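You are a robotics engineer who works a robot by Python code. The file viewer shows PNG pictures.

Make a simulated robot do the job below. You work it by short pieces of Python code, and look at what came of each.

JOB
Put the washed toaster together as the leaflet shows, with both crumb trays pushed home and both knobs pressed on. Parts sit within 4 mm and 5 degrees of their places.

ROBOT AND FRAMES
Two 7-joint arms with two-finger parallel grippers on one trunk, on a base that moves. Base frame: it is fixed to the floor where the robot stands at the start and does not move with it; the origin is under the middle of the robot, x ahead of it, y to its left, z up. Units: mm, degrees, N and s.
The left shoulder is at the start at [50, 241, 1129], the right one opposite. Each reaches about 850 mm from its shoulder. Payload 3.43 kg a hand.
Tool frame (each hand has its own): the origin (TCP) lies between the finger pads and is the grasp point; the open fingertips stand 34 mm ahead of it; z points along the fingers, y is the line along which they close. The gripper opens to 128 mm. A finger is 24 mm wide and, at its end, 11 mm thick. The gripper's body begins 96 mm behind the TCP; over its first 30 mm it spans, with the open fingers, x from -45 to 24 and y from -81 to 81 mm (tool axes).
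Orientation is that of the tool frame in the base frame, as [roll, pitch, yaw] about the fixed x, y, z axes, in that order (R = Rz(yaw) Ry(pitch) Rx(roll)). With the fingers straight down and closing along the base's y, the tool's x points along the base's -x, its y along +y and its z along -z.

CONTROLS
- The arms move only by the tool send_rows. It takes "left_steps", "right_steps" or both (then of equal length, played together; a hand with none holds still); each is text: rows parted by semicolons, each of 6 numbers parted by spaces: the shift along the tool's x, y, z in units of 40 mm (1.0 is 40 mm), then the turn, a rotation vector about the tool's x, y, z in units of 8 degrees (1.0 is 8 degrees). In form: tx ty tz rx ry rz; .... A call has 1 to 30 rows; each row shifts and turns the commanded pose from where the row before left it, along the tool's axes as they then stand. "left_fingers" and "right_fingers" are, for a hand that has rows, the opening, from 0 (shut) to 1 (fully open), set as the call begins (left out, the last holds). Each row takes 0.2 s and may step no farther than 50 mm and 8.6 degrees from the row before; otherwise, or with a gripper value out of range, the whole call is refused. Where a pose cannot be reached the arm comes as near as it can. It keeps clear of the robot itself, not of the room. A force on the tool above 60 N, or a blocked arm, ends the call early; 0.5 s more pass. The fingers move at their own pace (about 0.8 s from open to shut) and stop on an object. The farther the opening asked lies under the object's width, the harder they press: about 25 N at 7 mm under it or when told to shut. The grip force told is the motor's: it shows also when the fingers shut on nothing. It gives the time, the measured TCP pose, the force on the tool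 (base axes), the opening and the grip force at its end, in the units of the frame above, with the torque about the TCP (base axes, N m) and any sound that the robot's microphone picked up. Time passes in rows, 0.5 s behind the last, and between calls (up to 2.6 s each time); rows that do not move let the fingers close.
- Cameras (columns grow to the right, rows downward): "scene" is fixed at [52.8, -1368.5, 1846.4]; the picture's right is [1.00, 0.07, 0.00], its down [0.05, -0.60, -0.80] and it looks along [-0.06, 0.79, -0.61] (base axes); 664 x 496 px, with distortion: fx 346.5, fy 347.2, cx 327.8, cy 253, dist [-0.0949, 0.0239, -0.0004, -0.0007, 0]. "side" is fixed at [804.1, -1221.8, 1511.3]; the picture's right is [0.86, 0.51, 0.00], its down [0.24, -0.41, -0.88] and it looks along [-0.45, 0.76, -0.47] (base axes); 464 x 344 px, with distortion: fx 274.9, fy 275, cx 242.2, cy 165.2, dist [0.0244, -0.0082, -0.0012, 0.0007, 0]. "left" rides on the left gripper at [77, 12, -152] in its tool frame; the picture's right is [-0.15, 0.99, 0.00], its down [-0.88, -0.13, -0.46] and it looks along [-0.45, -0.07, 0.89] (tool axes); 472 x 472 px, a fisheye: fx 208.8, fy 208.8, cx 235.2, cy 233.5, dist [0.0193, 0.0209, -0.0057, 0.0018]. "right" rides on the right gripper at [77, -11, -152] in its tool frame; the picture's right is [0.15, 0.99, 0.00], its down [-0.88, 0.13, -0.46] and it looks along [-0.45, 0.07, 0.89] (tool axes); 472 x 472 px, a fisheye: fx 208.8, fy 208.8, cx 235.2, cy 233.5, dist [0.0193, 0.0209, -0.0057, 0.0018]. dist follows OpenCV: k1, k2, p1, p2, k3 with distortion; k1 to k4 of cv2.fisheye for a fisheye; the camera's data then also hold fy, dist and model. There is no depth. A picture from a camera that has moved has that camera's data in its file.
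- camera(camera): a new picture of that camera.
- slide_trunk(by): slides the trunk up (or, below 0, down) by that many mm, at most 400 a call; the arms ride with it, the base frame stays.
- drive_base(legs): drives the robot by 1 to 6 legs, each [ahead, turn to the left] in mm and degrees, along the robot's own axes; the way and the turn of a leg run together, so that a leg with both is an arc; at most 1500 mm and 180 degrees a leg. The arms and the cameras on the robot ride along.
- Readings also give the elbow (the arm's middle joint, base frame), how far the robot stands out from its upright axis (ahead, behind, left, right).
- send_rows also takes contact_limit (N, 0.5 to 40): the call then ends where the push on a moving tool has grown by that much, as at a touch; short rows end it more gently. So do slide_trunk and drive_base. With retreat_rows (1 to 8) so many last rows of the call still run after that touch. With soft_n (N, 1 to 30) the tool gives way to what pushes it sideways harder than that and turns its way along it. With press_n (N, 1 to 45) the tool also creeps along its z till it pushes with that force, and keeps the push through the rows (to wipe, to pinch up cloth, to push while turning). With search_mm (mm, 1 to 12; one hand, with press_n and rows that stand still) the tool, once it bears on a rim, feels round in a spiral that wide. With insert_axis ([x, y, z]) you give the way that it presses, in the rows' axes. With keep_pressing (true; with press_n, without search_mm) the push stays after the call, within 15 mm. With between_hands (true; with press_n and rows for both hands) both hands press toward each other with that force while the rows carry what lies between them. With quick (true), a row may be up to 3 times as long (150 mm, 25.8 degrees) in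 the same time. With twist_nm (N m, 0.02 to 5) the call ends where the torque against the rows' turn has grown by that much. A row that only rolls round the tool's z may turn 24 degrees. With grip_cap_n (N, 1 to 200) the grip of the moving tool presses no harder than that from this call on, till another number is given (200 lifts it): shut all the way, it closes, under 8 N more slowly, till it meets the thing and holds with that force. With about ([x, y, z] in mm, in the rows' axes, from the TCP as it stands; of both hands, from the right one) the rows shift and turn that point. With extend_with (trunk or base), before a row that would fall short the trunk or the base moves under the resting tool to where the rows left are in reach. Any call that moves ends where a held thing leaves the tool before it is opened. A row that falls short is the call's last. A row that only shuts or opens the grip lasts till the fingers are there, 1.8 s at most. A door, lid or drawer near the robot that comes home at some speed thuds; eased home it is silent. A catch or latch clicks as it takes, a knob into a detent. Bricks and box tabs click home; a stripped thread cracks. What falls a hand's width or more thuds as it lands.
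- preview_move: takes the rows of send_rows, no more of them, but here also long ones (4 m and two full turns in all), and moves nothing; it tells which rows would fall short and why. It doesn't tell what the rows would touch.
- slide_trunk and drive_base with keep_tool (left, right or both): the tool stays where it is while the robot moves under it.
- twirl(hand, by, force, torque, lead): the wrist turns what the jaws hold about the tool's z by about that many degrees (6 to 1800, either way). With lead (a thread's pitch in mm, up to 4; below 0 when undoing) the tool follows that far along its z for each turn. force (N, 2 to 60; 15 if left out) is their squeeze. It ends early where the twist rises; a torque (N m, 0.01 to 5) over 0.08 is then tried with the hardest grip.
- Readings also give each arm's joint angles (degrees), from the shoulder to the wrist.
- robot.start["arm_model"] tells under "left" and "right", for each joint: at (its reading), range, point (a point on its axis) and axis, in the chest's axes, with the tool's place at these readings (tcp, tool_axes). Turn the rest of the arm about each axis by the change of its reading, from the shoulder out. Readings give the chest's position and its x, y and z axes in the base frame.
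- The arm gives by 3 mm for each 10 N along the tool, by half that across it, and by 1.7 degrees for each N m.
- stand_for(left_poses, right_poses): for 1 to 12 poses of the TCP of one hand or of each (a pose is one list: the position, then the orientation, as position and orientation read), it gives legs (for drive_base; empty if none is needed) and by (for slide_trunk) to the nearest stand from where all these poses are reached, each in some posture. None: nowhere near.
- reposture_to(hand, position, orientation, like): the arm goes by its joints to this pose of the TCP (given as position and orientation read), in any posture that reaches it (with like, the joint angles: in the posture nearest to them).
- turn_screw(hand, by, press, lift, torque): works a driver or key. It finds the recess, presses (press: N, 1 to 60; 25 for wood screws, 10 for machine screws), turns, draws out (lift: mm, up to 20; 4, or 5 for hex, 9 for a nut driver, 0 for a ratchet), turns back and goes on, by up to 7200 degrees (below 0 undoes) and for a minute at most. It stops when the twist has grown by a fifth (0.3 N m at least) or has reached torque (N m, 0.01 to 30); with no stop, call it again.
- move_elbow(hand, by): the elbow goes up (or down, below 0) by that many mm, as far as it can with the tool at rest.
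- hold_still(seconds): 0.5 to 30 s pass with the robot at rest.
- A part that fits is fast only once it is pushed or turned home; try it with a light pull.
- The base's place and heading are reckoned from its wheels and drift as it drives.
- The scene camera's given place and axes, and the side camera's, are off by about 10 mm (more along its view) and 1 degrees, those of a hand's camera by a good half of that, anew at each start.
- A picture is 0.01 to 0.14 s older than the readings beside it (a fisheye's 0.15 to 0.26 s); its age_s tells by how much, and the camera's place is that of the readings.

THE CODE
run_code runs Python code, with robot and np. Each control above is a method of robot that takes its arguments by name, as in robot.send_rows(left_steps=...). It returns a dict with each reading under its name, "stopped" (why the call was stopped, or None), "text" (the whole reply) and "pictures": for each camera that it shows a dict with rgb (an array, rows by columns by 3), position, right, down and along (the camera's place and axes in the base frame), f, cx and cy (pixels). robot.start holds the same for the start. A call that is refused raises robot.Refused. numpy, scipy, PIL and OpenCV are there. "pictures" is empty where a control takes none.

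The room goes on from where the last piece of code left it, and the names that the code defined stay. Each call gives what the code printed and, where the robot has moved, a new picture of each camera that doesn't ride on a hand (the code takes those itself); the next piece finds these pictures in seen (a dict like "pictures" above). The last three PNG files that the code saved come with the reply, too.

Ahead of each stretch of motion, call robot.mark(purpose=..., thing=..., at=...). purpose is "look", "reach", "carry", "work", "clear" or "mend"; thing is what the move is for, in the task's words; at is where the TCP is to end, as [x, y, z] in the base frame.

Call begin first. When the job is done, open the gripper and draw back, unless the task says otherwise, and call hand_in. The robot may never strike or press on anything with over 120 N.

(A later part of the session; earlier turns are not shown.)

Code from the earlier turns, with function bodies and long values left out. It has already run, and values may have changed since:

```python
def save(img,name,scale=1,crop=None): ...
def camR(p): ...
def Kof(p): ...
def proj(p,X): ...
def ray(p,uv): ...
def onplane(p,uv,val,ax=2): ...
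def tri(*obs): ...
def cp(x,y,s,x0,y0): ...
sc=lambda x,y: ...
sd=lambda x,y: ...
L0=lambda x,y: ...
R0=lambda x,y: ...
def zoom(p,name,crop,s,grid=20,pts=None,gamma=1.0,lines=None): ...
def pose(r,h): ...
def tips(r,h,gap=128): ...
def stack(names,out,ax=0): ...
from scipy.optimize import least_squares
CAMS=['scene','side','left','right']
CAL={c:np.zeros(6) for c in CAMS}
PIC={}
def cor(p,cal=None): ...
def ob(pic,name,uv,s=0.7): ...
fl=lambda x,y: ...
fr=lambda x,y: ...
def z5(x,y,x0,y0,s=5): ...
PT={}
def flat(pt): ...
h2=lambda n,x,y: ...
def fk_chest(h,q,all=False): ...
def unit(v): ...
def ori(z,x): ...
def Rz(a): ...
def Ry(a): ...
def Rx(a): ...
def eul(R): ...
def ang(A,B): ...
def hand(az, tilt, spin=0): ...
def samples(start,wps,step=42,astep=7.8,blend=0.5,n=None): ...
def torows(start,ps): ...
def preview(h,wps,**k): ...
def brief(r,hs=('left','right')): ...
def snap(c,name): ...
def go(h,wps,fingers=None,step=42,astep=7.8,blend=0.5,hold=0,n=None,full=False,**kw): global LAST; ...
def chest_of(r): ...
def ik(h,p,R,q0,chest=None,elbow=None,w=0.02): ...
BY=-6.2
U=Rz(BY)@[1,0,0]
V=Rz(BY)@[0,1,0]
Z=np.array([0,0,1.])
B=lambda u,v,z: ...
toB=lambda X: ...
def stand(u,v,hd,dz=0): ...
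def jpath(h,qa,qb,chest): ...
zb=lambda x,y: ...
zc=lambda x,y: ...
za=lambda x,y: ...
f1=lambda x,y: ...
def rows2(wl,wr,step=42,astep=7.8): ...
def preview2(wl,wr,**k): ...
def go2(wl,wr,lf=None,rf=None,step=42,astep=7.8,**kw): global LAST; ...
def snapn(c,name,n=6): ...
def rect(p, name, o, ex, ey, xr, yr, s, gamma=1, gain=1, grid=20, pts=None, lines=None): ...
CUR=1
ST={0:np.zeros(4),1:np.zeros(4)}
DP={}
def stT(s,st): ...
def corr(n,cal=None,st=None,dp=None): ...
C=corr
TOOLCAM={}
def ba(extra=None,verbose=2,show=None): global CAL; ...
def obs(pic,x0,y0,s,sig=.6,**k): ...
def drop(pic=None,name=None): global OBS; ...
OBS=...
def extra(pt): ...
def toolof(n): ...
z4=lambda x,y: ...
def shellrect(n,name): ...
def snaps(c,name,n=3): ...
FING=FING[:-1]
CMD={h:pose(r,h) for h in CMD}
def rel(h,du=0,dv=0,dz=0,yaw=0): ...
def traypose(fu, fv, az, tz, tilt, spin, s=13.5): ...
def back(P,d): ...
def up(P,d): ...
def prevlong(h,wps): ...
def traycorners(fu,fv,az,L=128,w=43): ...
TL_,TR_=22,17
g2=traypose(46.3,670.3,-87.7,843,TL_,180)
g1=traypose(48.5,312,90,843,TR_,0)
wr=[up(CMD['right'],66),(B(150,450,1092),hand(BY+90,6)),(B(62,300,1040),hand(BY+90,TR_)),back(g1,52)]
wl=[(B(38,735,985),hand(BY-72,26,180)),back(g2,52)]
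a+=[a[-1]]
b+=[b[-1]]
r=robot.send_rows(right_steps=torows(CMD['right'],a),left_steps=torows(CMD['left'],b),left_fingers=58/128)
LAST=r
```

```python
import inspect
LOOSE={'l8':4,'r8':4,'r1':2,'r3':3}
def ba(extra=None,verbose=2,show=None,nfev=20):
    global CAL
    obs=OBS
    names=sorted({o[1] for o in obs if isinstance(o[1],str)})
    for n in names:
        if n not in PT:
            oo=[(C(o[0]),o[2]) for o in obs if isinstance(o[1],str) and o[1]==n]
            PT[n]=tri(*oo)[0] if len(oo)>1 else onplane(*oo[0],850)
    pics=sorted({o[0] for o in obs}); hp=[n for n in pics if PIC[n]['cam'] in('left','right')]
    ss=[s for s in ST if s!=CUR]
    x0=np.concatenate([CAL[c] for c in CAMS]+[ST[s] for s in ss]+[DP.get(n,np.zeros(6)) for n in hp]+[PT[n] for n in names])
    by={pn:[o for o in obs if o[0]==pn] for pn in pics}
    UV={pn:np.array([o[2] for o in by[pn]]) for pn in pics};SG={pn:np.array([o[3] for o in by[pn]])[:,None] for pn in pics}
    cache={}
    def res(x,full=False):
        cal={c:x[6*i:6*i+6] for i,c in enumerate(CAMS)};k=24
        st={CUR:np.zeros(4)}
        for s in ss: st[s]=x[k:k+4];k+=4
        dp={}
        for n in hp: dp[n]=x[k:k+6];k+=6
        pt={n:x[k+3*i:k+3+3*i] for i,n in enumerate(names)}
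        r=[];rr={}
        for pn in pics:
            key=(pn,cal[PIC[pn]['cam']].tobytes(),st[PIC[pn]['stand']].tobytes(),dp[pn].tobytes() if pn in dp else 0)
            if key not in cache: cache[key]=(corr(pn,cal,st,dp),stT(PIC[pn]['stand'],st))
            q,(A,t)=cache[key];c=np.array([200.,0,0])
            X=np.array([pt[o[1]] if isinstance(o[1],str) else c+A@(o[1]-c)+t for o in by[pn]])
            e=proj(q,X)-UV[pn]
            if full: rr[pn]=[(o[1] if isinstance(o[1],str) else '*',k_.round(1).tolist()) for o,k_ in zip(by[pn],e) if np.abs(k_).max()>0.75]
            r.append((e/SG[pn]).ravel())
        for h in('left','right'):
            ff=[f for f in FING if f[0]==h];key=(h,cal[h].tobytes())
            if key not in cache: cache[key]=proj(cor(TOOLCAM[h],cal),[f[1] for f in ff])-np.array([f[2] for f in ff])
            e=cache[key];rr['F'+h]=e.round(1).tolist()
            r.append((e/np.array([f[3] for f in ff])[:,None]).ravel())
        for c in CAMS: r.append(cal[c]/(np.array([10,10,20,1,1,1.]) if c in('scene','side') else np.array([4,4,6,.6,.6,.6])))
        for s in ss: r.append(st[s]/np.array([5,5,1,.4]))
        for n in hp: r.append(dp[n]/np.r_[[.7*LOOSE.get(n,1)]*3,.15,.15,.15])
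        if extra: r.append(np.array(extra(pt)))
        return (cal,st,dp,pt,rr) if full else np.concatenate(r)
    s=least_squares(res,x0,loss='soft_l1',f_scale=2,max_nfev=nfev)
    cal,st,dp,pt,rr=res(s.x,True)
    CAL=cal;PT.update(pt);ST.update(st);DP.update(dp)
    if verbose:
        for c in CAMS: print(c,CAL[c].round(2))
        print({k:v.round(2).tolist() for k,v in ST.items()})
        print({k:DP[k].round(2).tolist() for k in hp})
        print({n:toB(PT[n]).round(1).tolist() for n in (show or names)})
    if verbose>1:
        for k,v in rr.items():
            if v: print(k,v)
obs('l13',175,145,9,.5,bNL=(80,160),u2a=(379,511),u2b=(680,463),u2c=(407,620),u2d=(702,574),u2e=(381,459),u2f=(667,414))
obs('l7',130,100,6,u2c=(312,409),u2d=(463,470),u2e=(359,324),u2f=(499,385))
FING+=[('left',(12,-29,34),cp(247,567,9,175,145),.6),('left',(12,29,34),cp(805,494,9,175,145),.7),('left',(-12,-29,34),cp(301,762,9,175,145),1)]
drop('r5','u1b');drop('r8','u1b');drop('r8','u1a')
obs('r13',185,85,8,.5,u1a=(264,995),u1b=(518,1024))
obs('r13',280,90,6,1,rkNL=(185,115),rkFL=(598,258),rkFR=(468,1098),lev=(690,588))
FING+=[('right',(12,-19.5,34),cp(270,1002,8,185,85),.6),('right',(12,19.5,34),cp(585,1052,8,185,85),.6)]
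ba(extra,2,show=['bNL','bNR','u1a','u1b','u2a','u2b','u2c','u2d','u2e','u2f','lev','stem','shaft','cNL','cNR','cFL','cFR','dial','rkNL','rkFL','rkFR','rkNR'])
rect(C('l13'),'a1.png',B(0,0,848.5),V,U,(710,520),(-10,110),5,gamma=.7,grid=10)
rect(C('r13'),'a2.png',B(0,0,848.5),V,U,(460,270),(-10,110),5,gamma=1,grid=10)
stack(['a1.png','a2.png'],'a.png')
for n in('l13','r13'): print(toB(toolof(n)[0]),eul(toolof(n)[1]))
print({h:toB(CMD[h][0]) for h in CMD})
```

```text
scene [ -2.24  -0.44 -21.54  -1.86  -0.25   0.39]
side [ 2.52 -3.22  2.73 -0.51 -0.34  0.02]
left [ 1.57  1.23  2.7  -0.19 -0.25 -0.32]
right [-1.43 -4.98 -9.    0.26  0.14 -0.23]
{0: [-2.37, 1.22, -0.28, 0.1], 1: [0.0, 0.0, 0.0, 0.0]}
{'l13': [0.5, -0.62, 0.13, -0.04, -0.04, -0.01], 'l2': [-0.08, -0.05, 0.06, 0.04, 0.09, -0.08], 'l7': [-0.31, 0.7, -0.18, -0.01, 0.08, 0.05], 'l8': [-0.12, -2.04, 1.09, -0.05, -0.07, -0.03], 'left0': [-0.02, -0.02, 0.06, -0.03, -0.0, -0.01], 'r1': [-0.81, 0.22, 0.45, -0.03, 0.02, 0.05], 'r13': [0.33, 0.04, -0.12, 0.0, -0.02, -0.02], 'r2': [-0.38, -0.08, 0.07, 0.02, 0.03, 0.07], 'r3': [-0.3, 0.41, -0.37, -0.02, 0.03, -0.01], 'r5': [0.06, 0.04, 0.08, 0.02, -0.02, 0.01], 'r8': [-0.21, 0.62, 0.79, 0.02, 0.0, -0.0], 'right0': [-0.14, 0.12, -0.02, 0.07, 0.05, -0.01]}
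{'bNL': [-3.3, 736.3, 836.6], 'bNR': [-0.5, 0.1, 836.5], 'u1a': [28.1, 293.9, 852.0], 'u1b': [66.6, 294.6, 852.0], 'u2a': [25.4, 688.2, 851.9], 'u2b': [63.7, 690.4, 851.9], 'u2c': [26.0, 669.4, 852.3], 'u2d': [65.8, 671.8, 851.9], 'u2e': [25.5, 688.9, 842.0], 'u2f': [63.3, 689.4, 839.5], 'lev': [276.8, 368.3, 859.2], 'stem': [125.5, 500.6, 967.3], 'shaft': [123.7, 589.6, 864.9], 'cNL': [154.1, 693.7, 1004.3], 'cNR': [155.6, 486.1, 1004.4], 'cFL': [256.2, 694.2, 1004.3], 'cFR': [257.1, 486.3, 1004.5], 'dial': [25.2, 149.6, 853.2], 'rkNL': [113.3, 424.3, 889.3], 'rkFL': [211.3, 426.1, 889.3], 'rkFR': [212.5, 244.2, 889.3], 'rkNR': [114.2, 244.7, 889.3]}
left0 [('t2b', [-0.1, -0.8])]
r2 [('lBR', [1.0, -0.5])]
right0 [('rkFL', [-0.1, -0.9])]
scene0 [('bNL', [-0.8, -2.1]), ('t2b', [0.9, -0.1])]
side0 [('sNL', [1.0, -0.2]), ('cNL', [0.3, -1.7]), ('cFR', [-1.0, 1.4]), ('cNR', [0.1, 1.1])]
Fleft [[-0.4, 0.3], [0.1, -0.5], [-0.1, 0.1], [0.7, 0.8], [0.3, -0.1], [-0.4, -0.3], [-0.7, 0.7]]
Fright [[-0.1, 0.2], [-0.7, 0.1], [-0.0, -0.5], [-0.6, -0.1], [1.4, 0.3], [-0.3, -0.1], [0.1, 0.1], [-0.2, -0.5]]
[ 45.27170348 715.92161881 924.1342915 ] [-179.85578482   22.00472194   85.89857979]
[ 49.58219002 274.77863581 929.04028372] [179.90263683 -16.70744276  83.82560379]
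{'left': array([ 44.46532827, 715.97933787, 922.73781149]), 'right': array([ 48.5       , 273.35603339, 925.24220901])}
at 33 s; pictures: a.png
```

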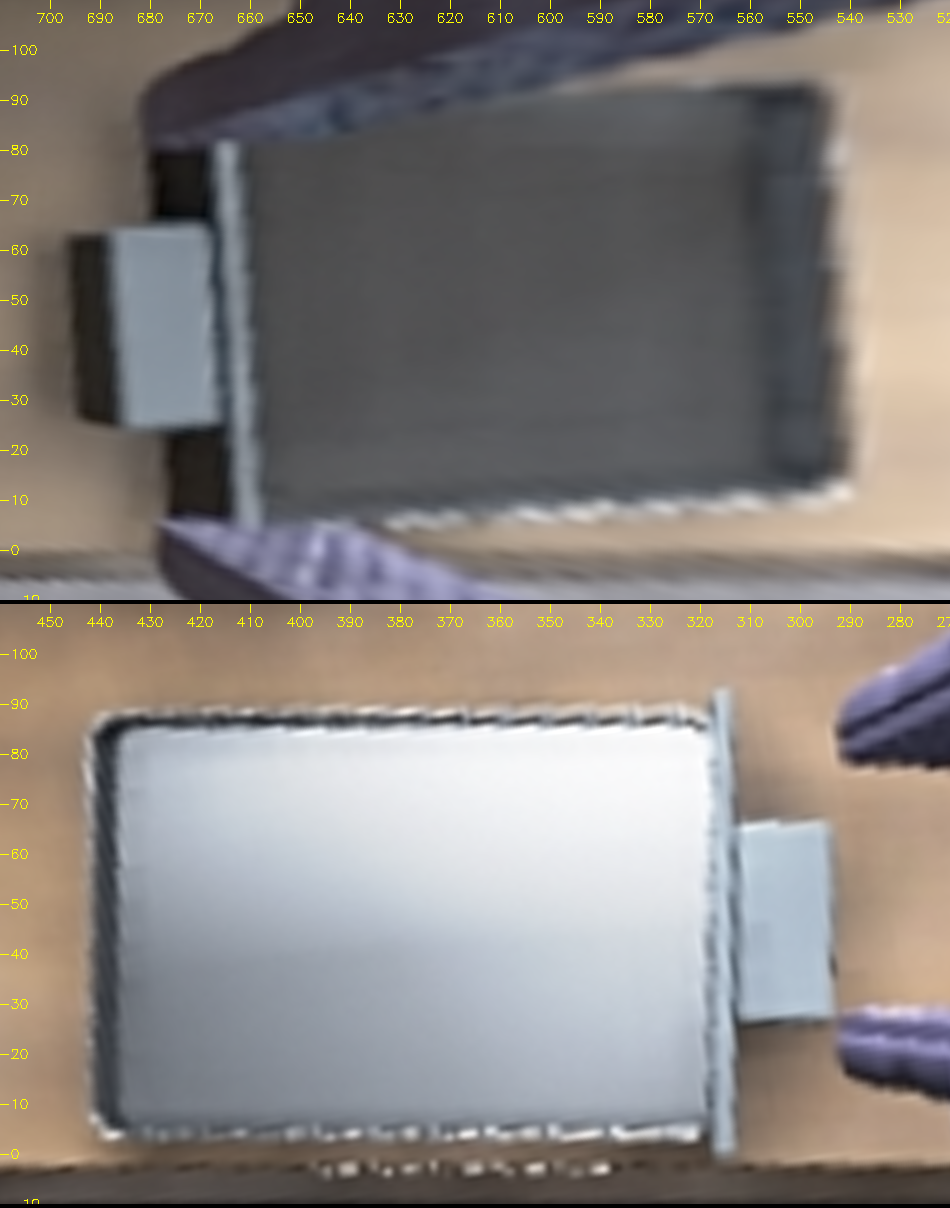

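```python
def sync(h,n): CMD[h]=toolof(n)
sync('left','l13');sync('right','r13')
g2=traypose(45.7,670.6,-87.3,844,TL_,180)
robot.mark(purpose='reach',thing='left crumb tray',at=g2[0].round().tolist())
r=go('left',[back(g2,14),g2],step=14,blend=.3)
r=go('left',[g2],fingers=0.0,full=True)
snaps('left','l14',6)
print(toB(toolof('l14')[0]),eul(toolof('l14')[1]),toB(g2[0]))
zoom(PIC['l14'],'a.png',(165,165,325,295),7,10,gamma=.7)
rect(C('l14'),'b.png',B(0,0,848.5),V,U,(710,520),(-10,110),5,gamma=.7,grid=10)
```

```text
t 33.8 stopped: None []
left [623.9, 82.8, 874.6] [179.8, 22.0, 86.6] F [0.7, 0.3, 0.4] T [0.01, 0.0, 0.01] gap 57.9 0.0 q [79.5, 41.7, -102.0, 108.6, 86.5, -54.9, -28.2] elbow [507.6, 433.2, 1176.5]
   off cmd [ 0.4 -0.1 -0.9] 0.25
t: 35.1
left_position: [624.2, 82.7, 874.7]
left_orientation: [179.9, 22.0, 86.7]
left_contact_force: [-0.2, -0.2, -0.4]
left_mean force: [0.04, 0.03, 0.02]
left_wrist_torque: [-0.02, 0.01, 0.04]
left_finger_gap: 39.0
left_finger_force: 25.3
left_joint angles: [79.4, 41.7, -101.9, 108.5, 86.6, -55.0, -28.3]
left_elbow: [508.8, 434.8, 1174.9]
right_position: [582.9, -338.5, 928.8]
right_orientation: [179.9, -16.8, 83.8]
right_contact_force: [0.9, -0.1, 0.6]
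right_mean force: [0.14, -0.34, -0.32]
right_wrist_torque: [-0.03, -0.01, 0.0]
right_finger_gap: 39.0
right_finger_force: 0.0
right_joint angles: [82.3, 85.2, -95.6, 117.1, -82.9, 68.2, -55.0]
right_elbow: [317.2, -549.7, 1218.2]
left joints allow a turn about the tool's z of: [140.0, -200.0]
trunk travel left (down, up): [-399.0, 2.0]
robot x, y, heading: [219.3, -0.3, 0.3]
stands out: [473.0, 280.0, 497.0, 610.0]
chest position: [220.7, -0.1, 1225.8]
chest axes: [[1.0, 0.0028, 0.0], [-0.0028, 1.0, 0.0], [0.0, 0.0, 1.0]]
[ 46.3075813  695.91319877 875.07809491] [179.91374059  21.84280777  86.79419187] [ 44.46408576 696.80749824 875.52425106]
at 35 s; pictures: scene, side, a.png, b.png
```

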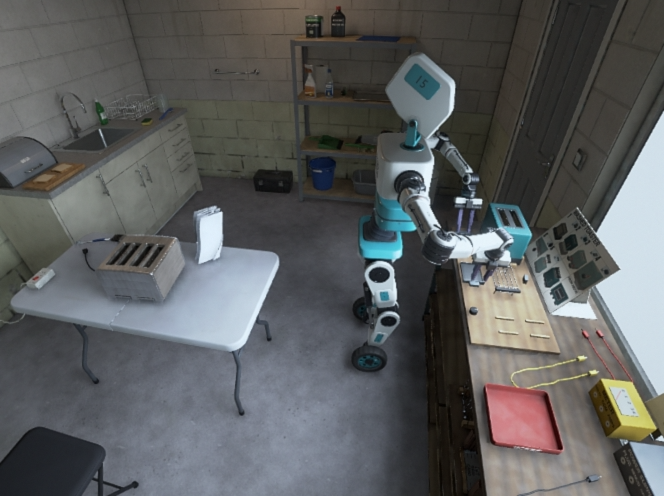

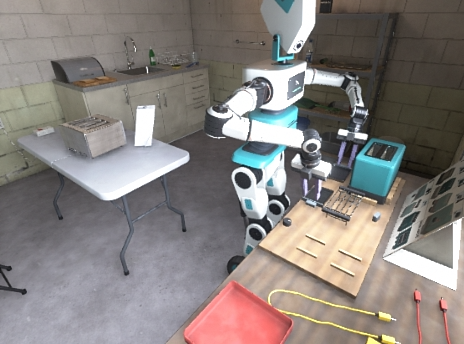

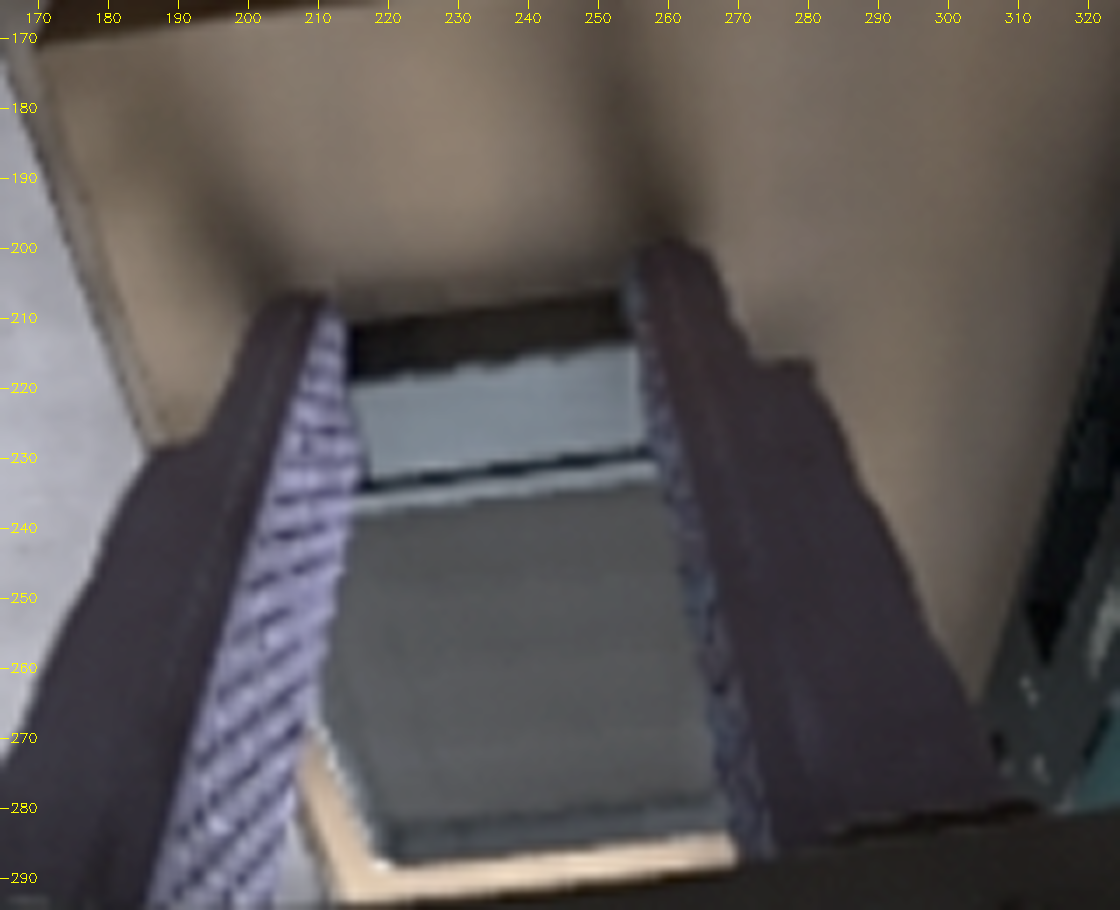

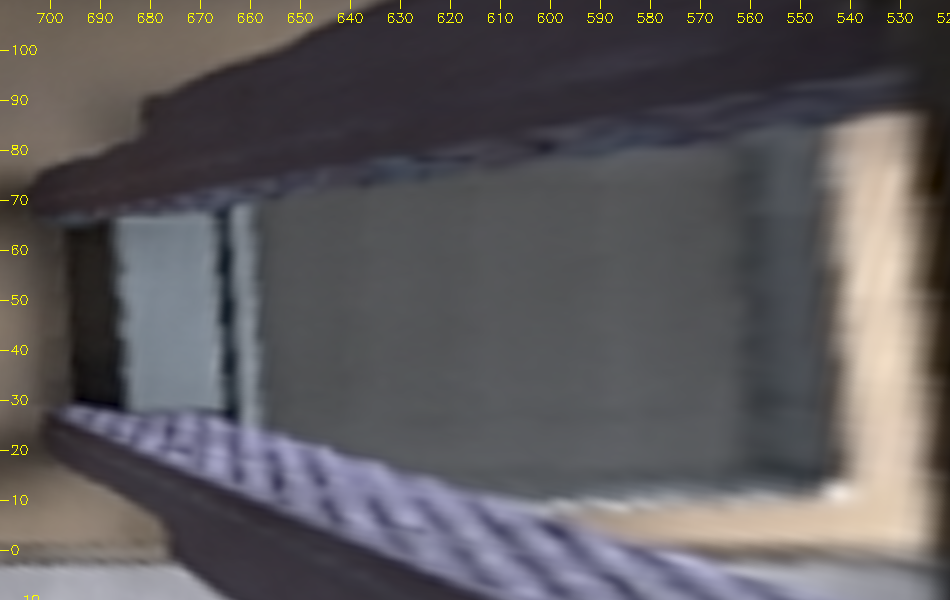

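```python
def tp2(fu,fv,az,tz): return traypose(fu,fv,az,tz,TL_,180)
wps=[tp2(45,670.6,-87.3,856),tp2(25,672,-75,861),tp2(-4,675,-55,861),tp2(-20,672,-35,861),tp2(-20,667,-15,860),tp2(-5,663.5,0.3,858.7)]
preview('left',wps,step=25,astep=7)
robot.mark(purpose='carry',thing='left crumb tray',at=tp2(133,663.5,0.3,858)[0].round().tolist())
r=go('left',wps,step=25,astep=7,hold=2)
snaps('left','l15',8);snaps('right','r15',4)
print(toB(toolof('l15')[0]),eul(toolof('l15')[1]),toB(CMD['left'][0]))
zoom(PIC['l15'],'a.png',(130,180,350,310),6,10,gamma=.6)
zoom(PIC['r15'],'b.png',(200,0,400,110),6,10,gamma=.6)
```

```text
13 rows: every row is in reach
t 38.4 stopped: None []
left [544.9, 56.9, 889.5] [-179.9, 22.3, 174.3] F [-1.1, 0.5, 0.3] T [0.0, 0.09, 0.01] gap 39.0 25.1 q [62.2, 25.7, -94.2, 132.8, 38.4, -98.7, 98.0] elbow [523.6, 358.6, 1092.1]
   off cmd [ 0.3 -1.  -0.7] 0.35
[-33.37533964 661.86492077 890.23377294] [-179.92499957   22.16727299  174.25621736] [-31.23626453 663.36262598 890.22425106]
at 38 s; pictures: scene, side, a.png, b.png
```

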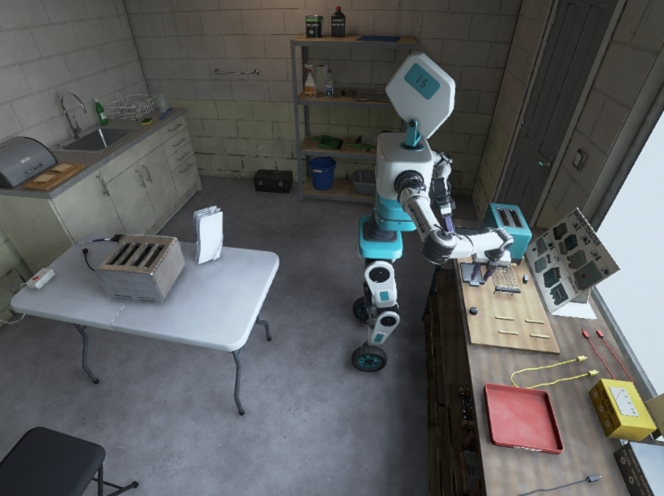

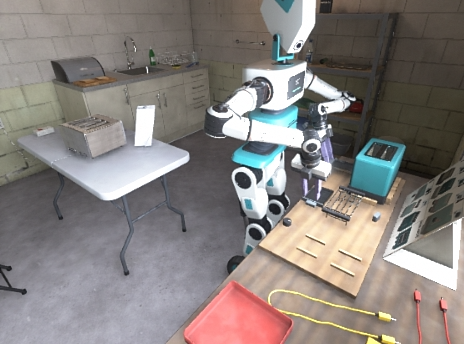

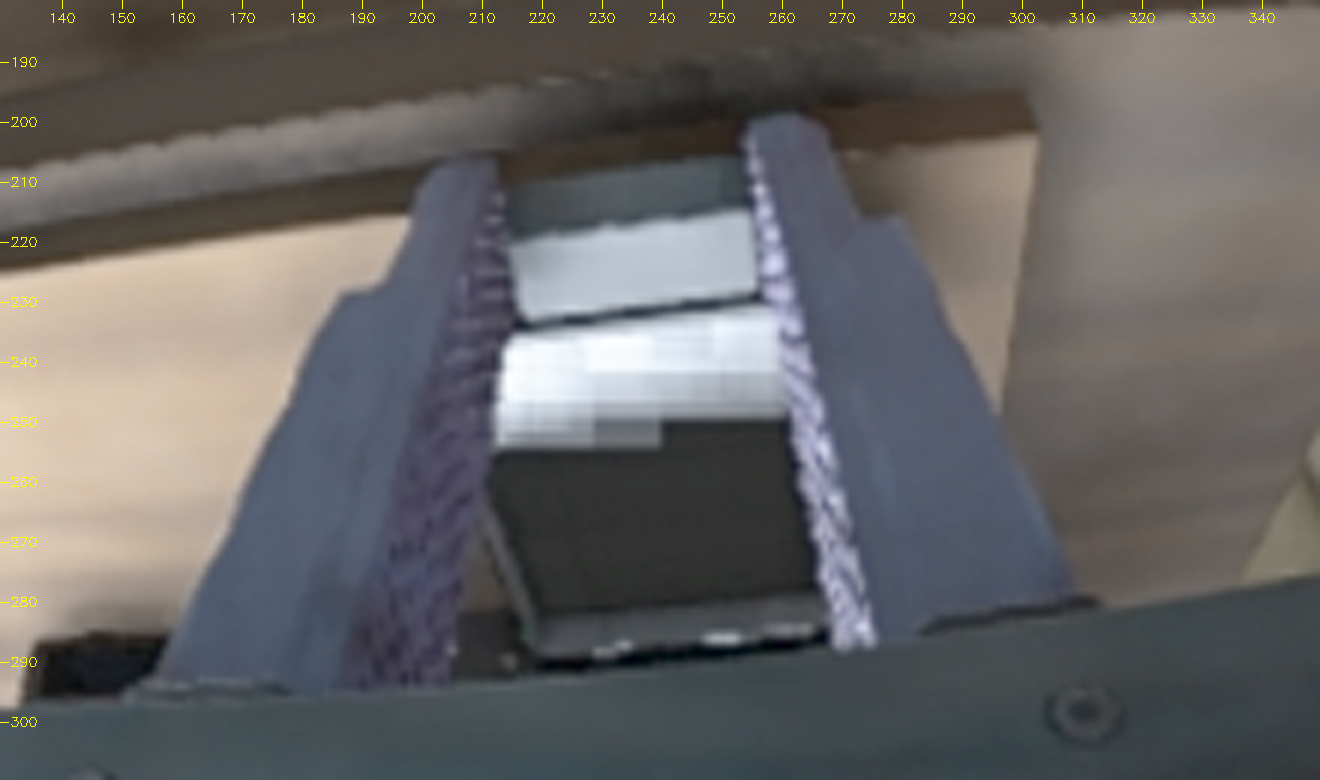

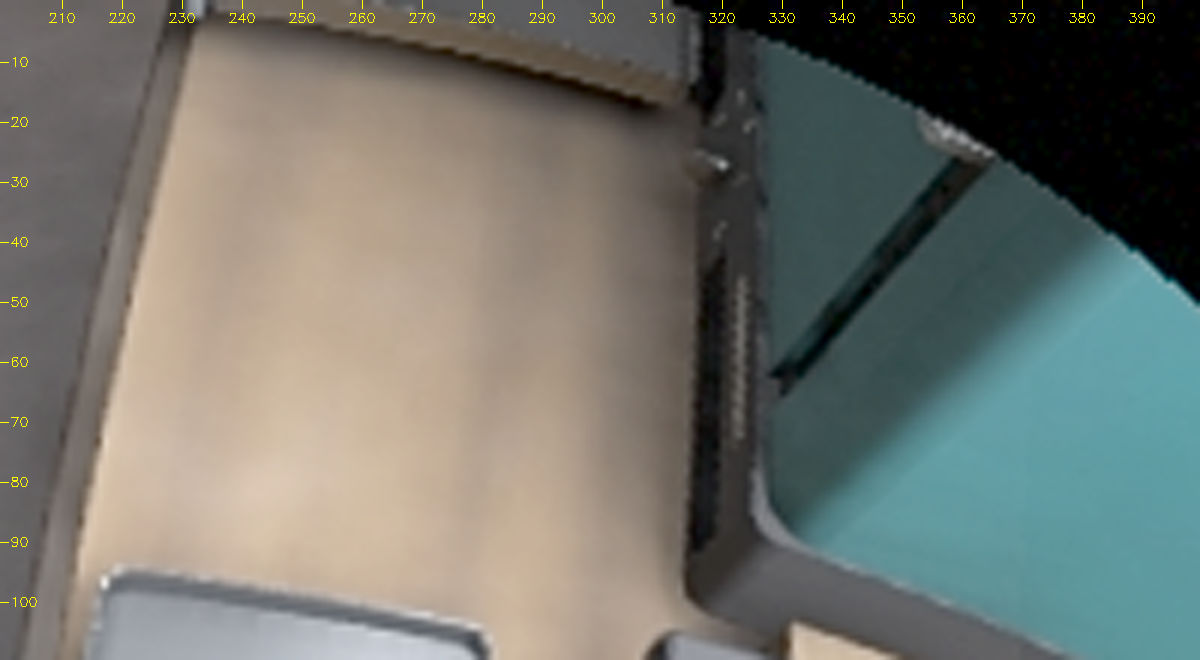

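```python
rect(C('l15'),'a1.png',B(133,0,0),V,Z,(730,450),(835,885),5,gamma=.5,gain=1.6,grid=10)
rect(C('l15'),'a2.png',B(123,0,0),V,Z,(730,450),(835,885),5,gamma=.5,gain=1.6,grid=10)
rect(C('r15'),'a3.png',B(133,0,0),V,Z,(730,450),(835,895),5,gamma=.6,gain=1.3,grid=10)
rect(C('r15'),'a4.png',B(0,619.5,0),U,Z,(-20,160),(835,885),7,gamma=.6,gain=1.2,grid=10)
stack(['a1.png','a2.png','a3.png','a4.png'],'a.png')
zoom(PIC['l15'],'b.png',(195,268,280,300),16,5,gamma=.5)
rect(C('l15'),'c.png',B(0,0,862.5),V,U,(720,590),(-30,150),5,gamma=.6,gain=1.3,grid=10)
```

```text
at 38 s; pictures: a.png, b.png, c.png
```

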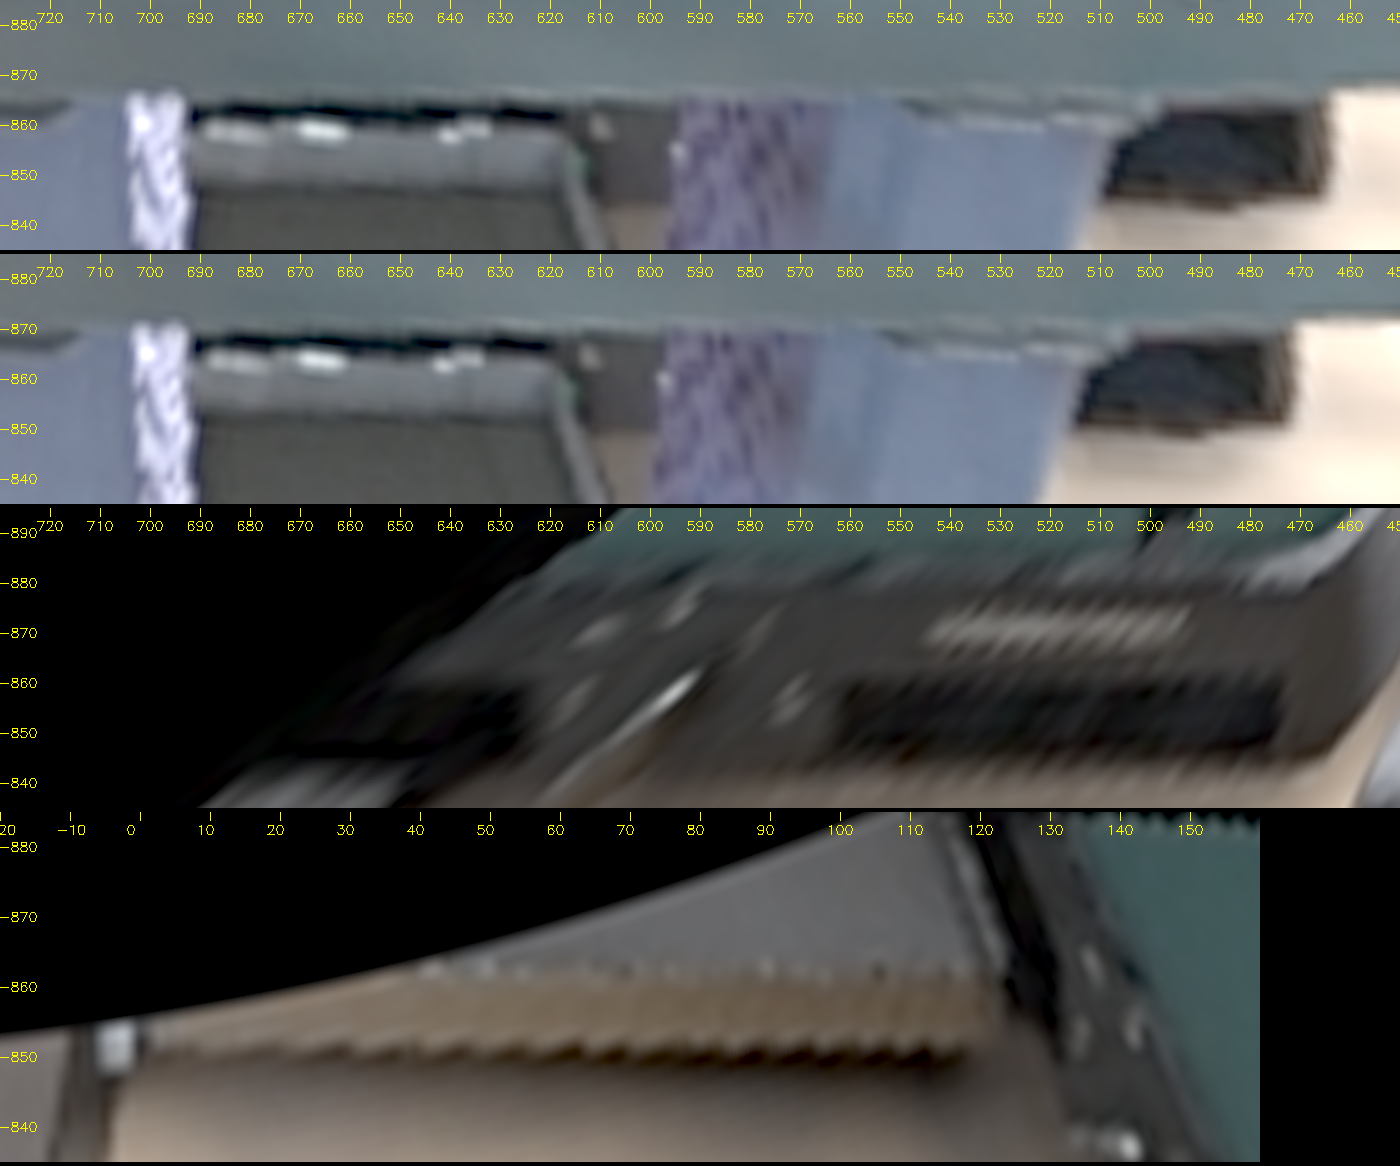

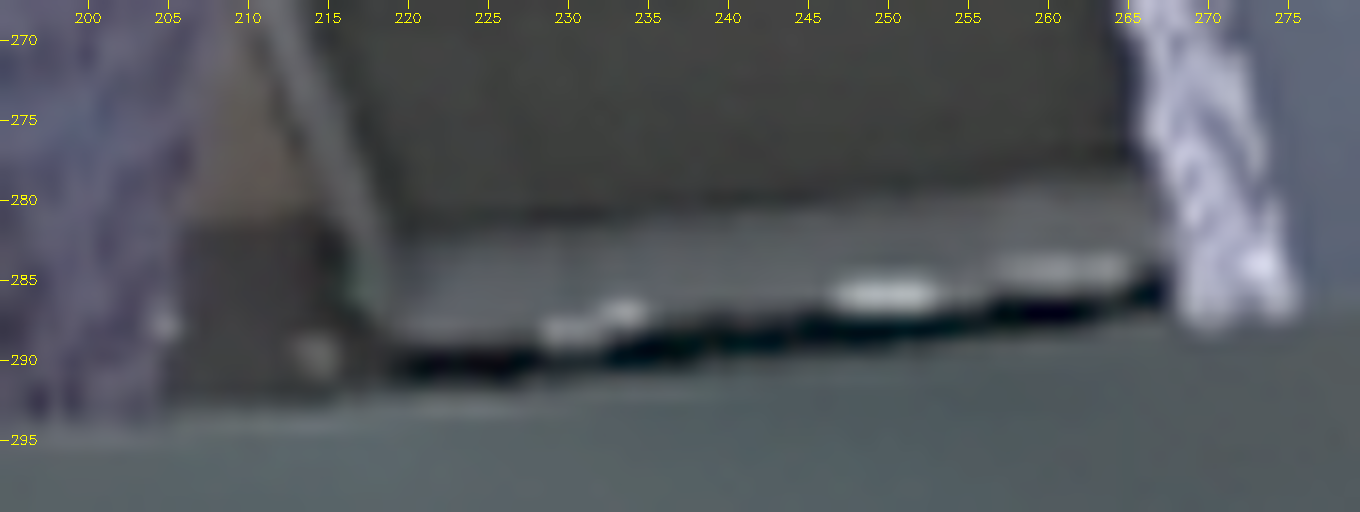

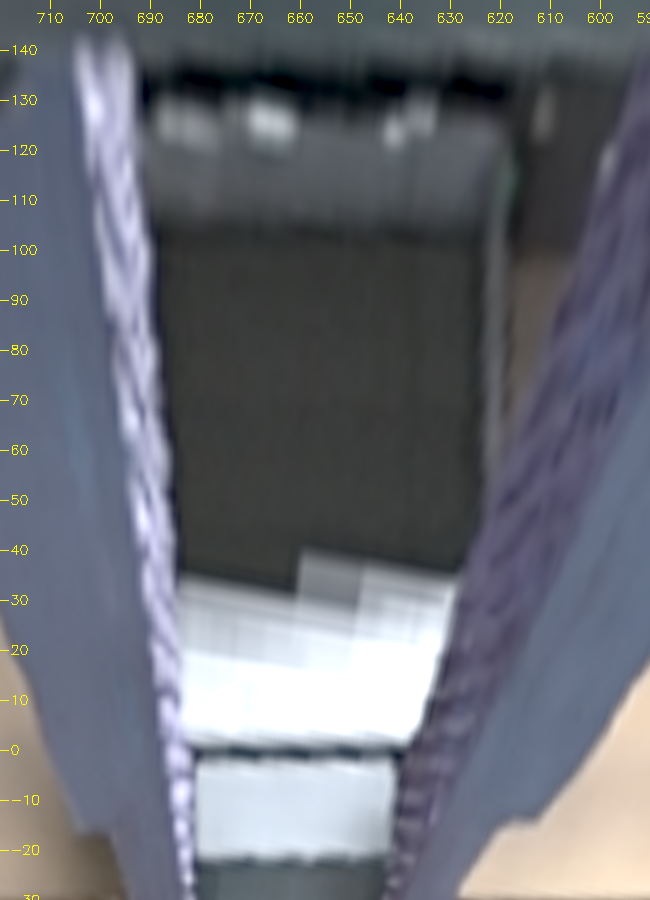

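```python
robot.mark(purpose='work',thing='left crumb tray',at=tp2(129,663.5,0.3,857.3)[0].round().tolist())
wps=[rel('left',4,0.7,-1.4,-0.1),rel('left',132,1.4,-1.4,-0.1)]
r=go('left',wps,step=5.5,blend=0,contact_limit=6,full=True)
snaps('left','l16',8);snaps('right','r16',4)
print(toB(toolof('l16')[0]),eul(toolof('l16')[1]),toB(CMD['left'][0]))
zoom(PIC['l16'],'a.png',(130,180,350,310),6,10,gamma=.6)
zoom(PIC['r16'],'b.png',(200,0,400,110),6,10,gamma=.6)
```

```text
t: 44.0
left_position: [675.7, 44.1, 887.5]
left_orientation: [-180.0, 22.2, 174.3]
left_contact_force: [0.0, -0.2, -0.1]
left_wrist_torque: [0.09, 0.03, 0.04]
left_finger_gap: 38.9
left_finger_force: 25.2
left_joint angles: [67.7, 24.0, -88.8, 108.7, 46.4, -84.9, 80.0]
left_elbow: [539.6, 350.1, 1117.7]
right_position: [582.9, -338.5, 928.8]
right_orientation: [179.9, -16.8, 83.8]
right_contact_force: [0.5, -0.1, -0.5]
right_wrist_torque: [-0.01, -0.01, -0.01]
right_finger_gap: 39.0
right_finger_force: 0.0
right_joint angles: [82.0, 85.1, -95.8, 117.0, -83.1, 67.8, -55.0]
right_elbow: [317.3, -548.9, 1219.0]
left joints allow a turn about the tool's z of: [280.0, -140.0]
trunk travel left (down, up): [-399.0, 2.0]
robot x, y, heading: [219.3, -0.3, 0.3]
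stands out: [481.0, 280.0, 402.0, 610.0]
chest position: [221.8, 0.3, 1228.9]
chest axes: [[1.0, 0.0028, 0.0], [-0.0028, 1.0, 0.0], [0.0, 0.0, 1.0]]
[ 99.17489405 664.94131486 886.91936907] [-179.95125445   22.1184358   174.24009396] [100.76373547 664.76262598 888.82425106]
at 44 s; pictures: scene, side, a.png, b.png
```

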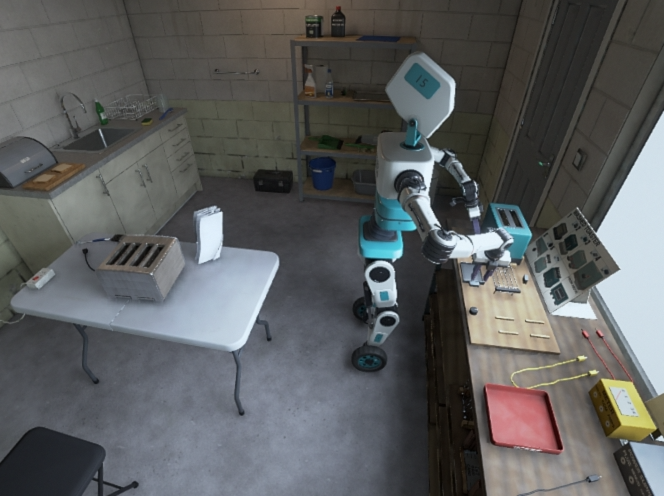

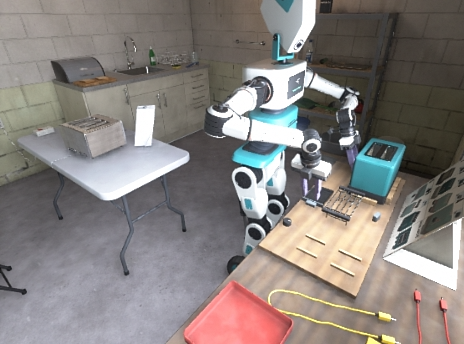

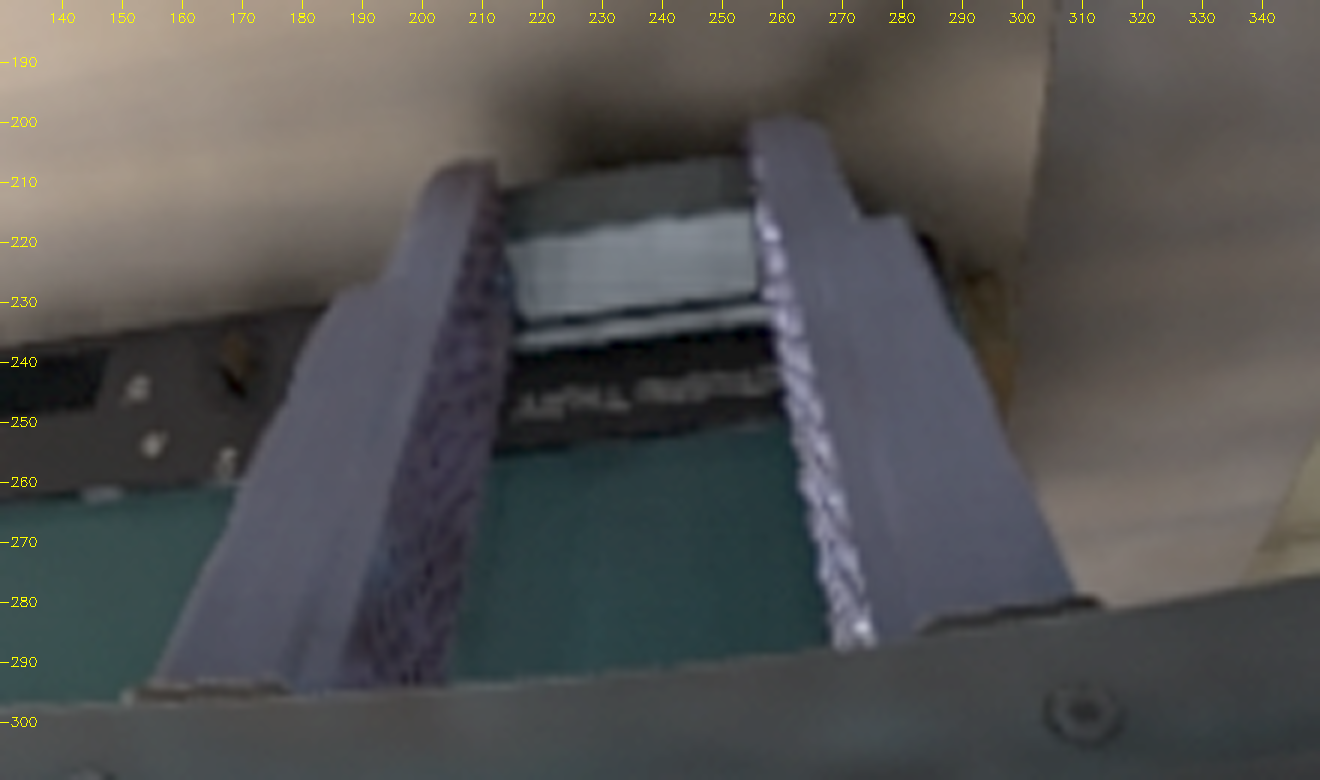

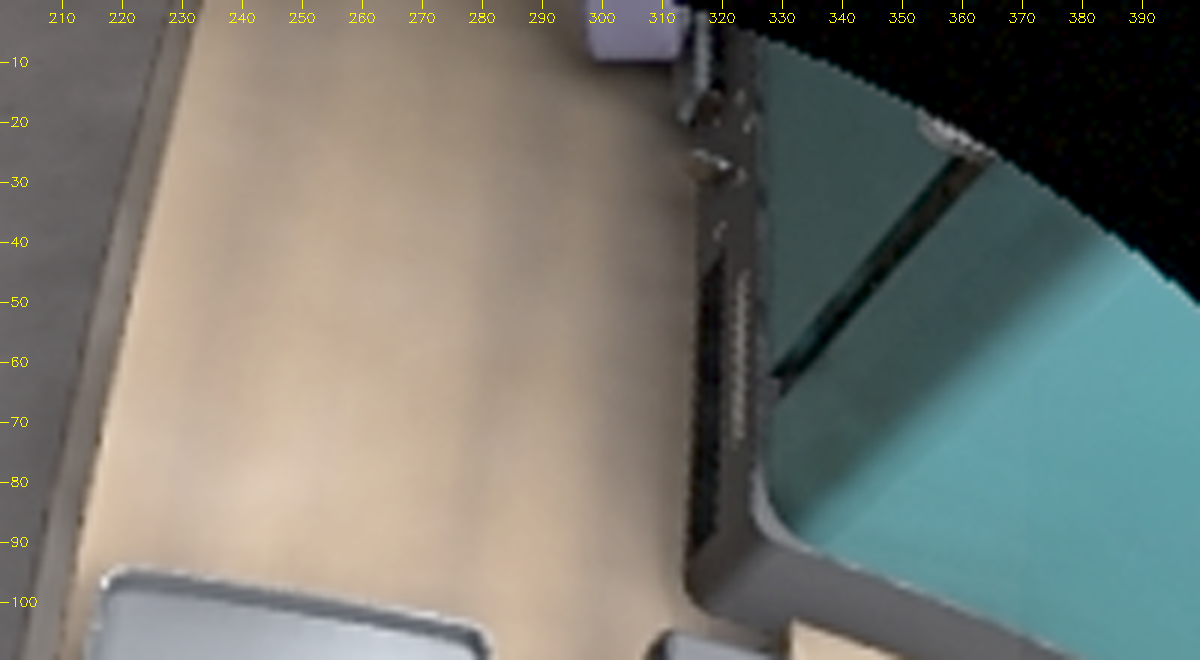

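```python
p0=CMD['left']
r=go('left',[rel('left',12,0.05,0)],step=2,contact_limit=18,full=True)
snaps('left','l17',8);snaps('right','r17',4)
print(toB(toolof('l17')[0]),eul(toolof('l17')[1]),toB(CMD['left'][0]))
zoom(PIC['l17'],'a.png',(130,180,350,310),6,10,gamma=.6)
zoom(PIC['r17'],'b.png',(280,0,360,50),12,10,gamma=.6)
```

```text
t: 45.6
left_position: [678.8, 43.1, 888.4]
left_orientation: [-180.0, 21.5, 174.0]
left_contact_force: [-14.9, 3.5, 2.5]
left_wrist_torque: [0.04, 0.2, 0.0]
left_finger_gap: 39.2
left_finger_force: 24.9
left_joint angles: [67.9, 23.6, -88.3, 107.1, 47.7, -84.5, 78.4]
left_elbow: [544.2, 346.9, 1118.6]
right_position: [582.3, -338.0, 929.8]
right_orientation: [179.7, -16.7, 83.8]
right_contact_force: [-0.1, 0.1, -0.2]
right_wrist_torque: [0.02, 0.0, 0.02]
right_finger_gap: 39.0
right_finger_force: 0.1
right_joint angles: [82.0, 85.1, -95.8, 117.0, -83.1, 67.8, -55.0]
right_elbow: [317.3, -548.9, 1219.0]
left joints allow a turn about the tool's z of: [280.0, -150.0]
trunk travel left (down, up): [-399.0, 2.0]
robot x, y, heading: [219.2, -0.2, 0.3]
stands out: [484.0, 280.0, 401.0, 609.0]
chest position: [218.7, 1.2, 1228.1]
chest axes: [[1.0, 0.0029, 0.0016], [-0.0029, 1.0, -0.0003], [-0.0016, 0.0003, 1.0]]
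[103.06476972 662.50716    887.31399546] [-179.88018278   21.34698476  174.10018706] [112.76373547 664.81262598 888.82425106]
at 46 s; pictures: scene, side, a.png, b.png
```

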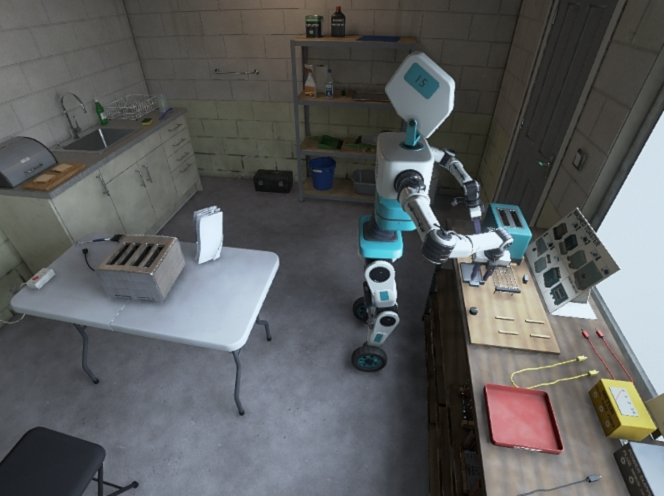

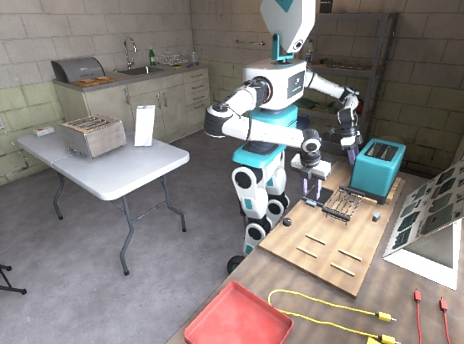

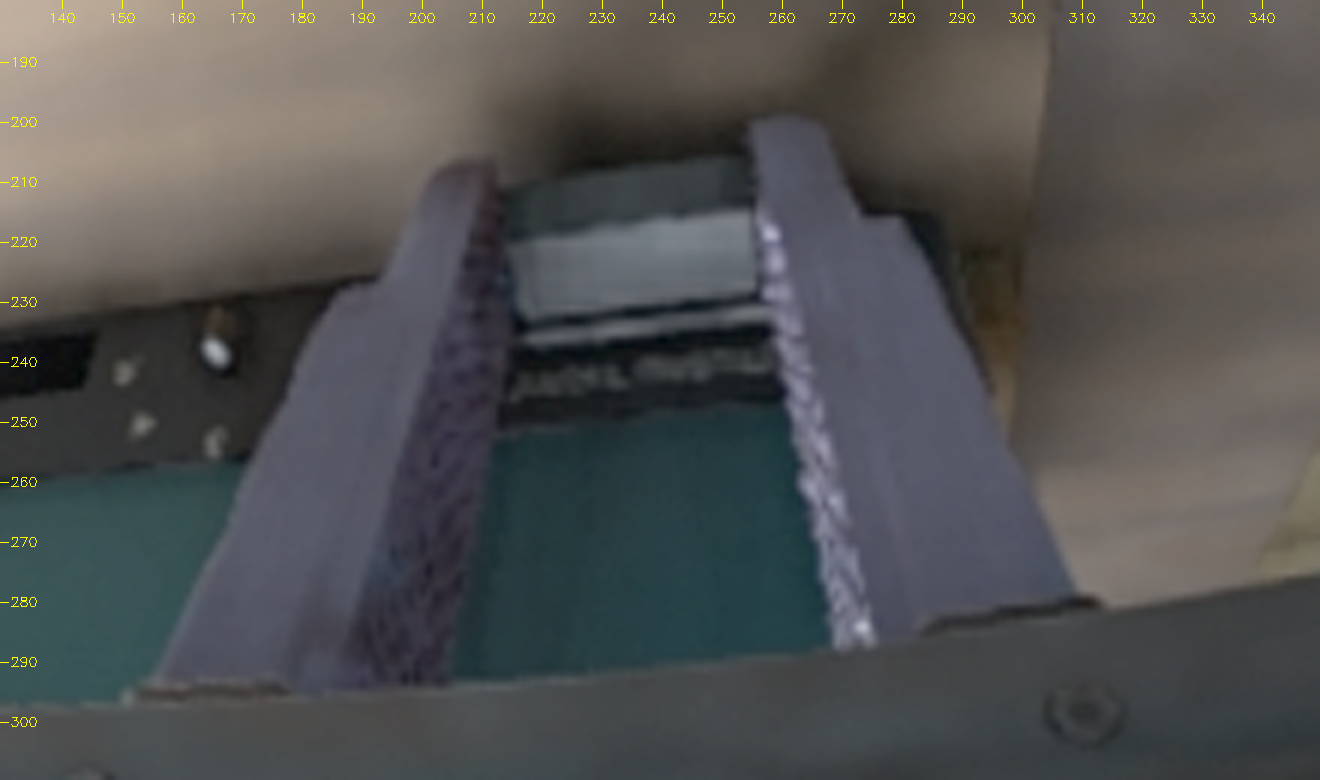

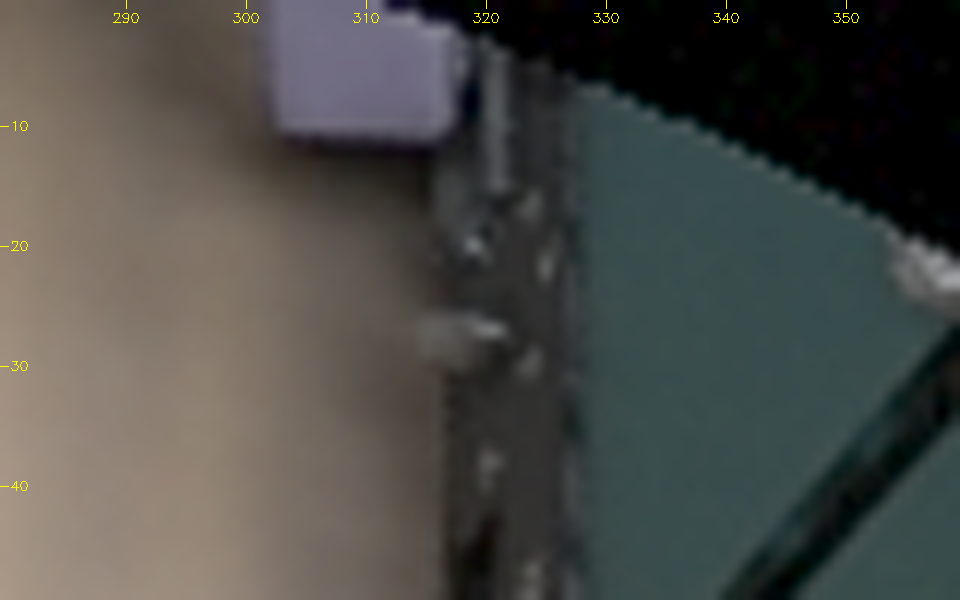

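```python
c0=CMD['left']
r=go('left',[rel('left',6,0,0)],step=2,hold=1,full=False)
print([l for l in r['text'].split('\n') if not l.startswith(('left','right','chest','trunk','robot','stands'))])
snaps('left','l18',4);print(toB(toolof('l18')[0]),eul(toolof('l18')[1]))
zoom(PIC['l18'],'a.png',(130,180,350,310),6,10,gamma=.6)
```

```text
t 46.5 stopped: None []
left [681.2, 41.8, 887.5] [179.9, 20.7, 173.9] F [-21.9, 4.6, 5.2] T [0.2, 0.51, 0.06] gap 39.2 25.0 q [68.1, 23.1, -88.0, 105.7, 48.9, -84.4, 77.3] elbow [545.5, 342.9, 1118.0]
   off cmd [-12.7  -1.3  -1.3] 1.3
['t: 46.5']
[105.38723841 663.55983818 886.99824538] [179.88602921  20.54168067 173.96769997]
at 47 s; pictures: scene, side, a.png
```

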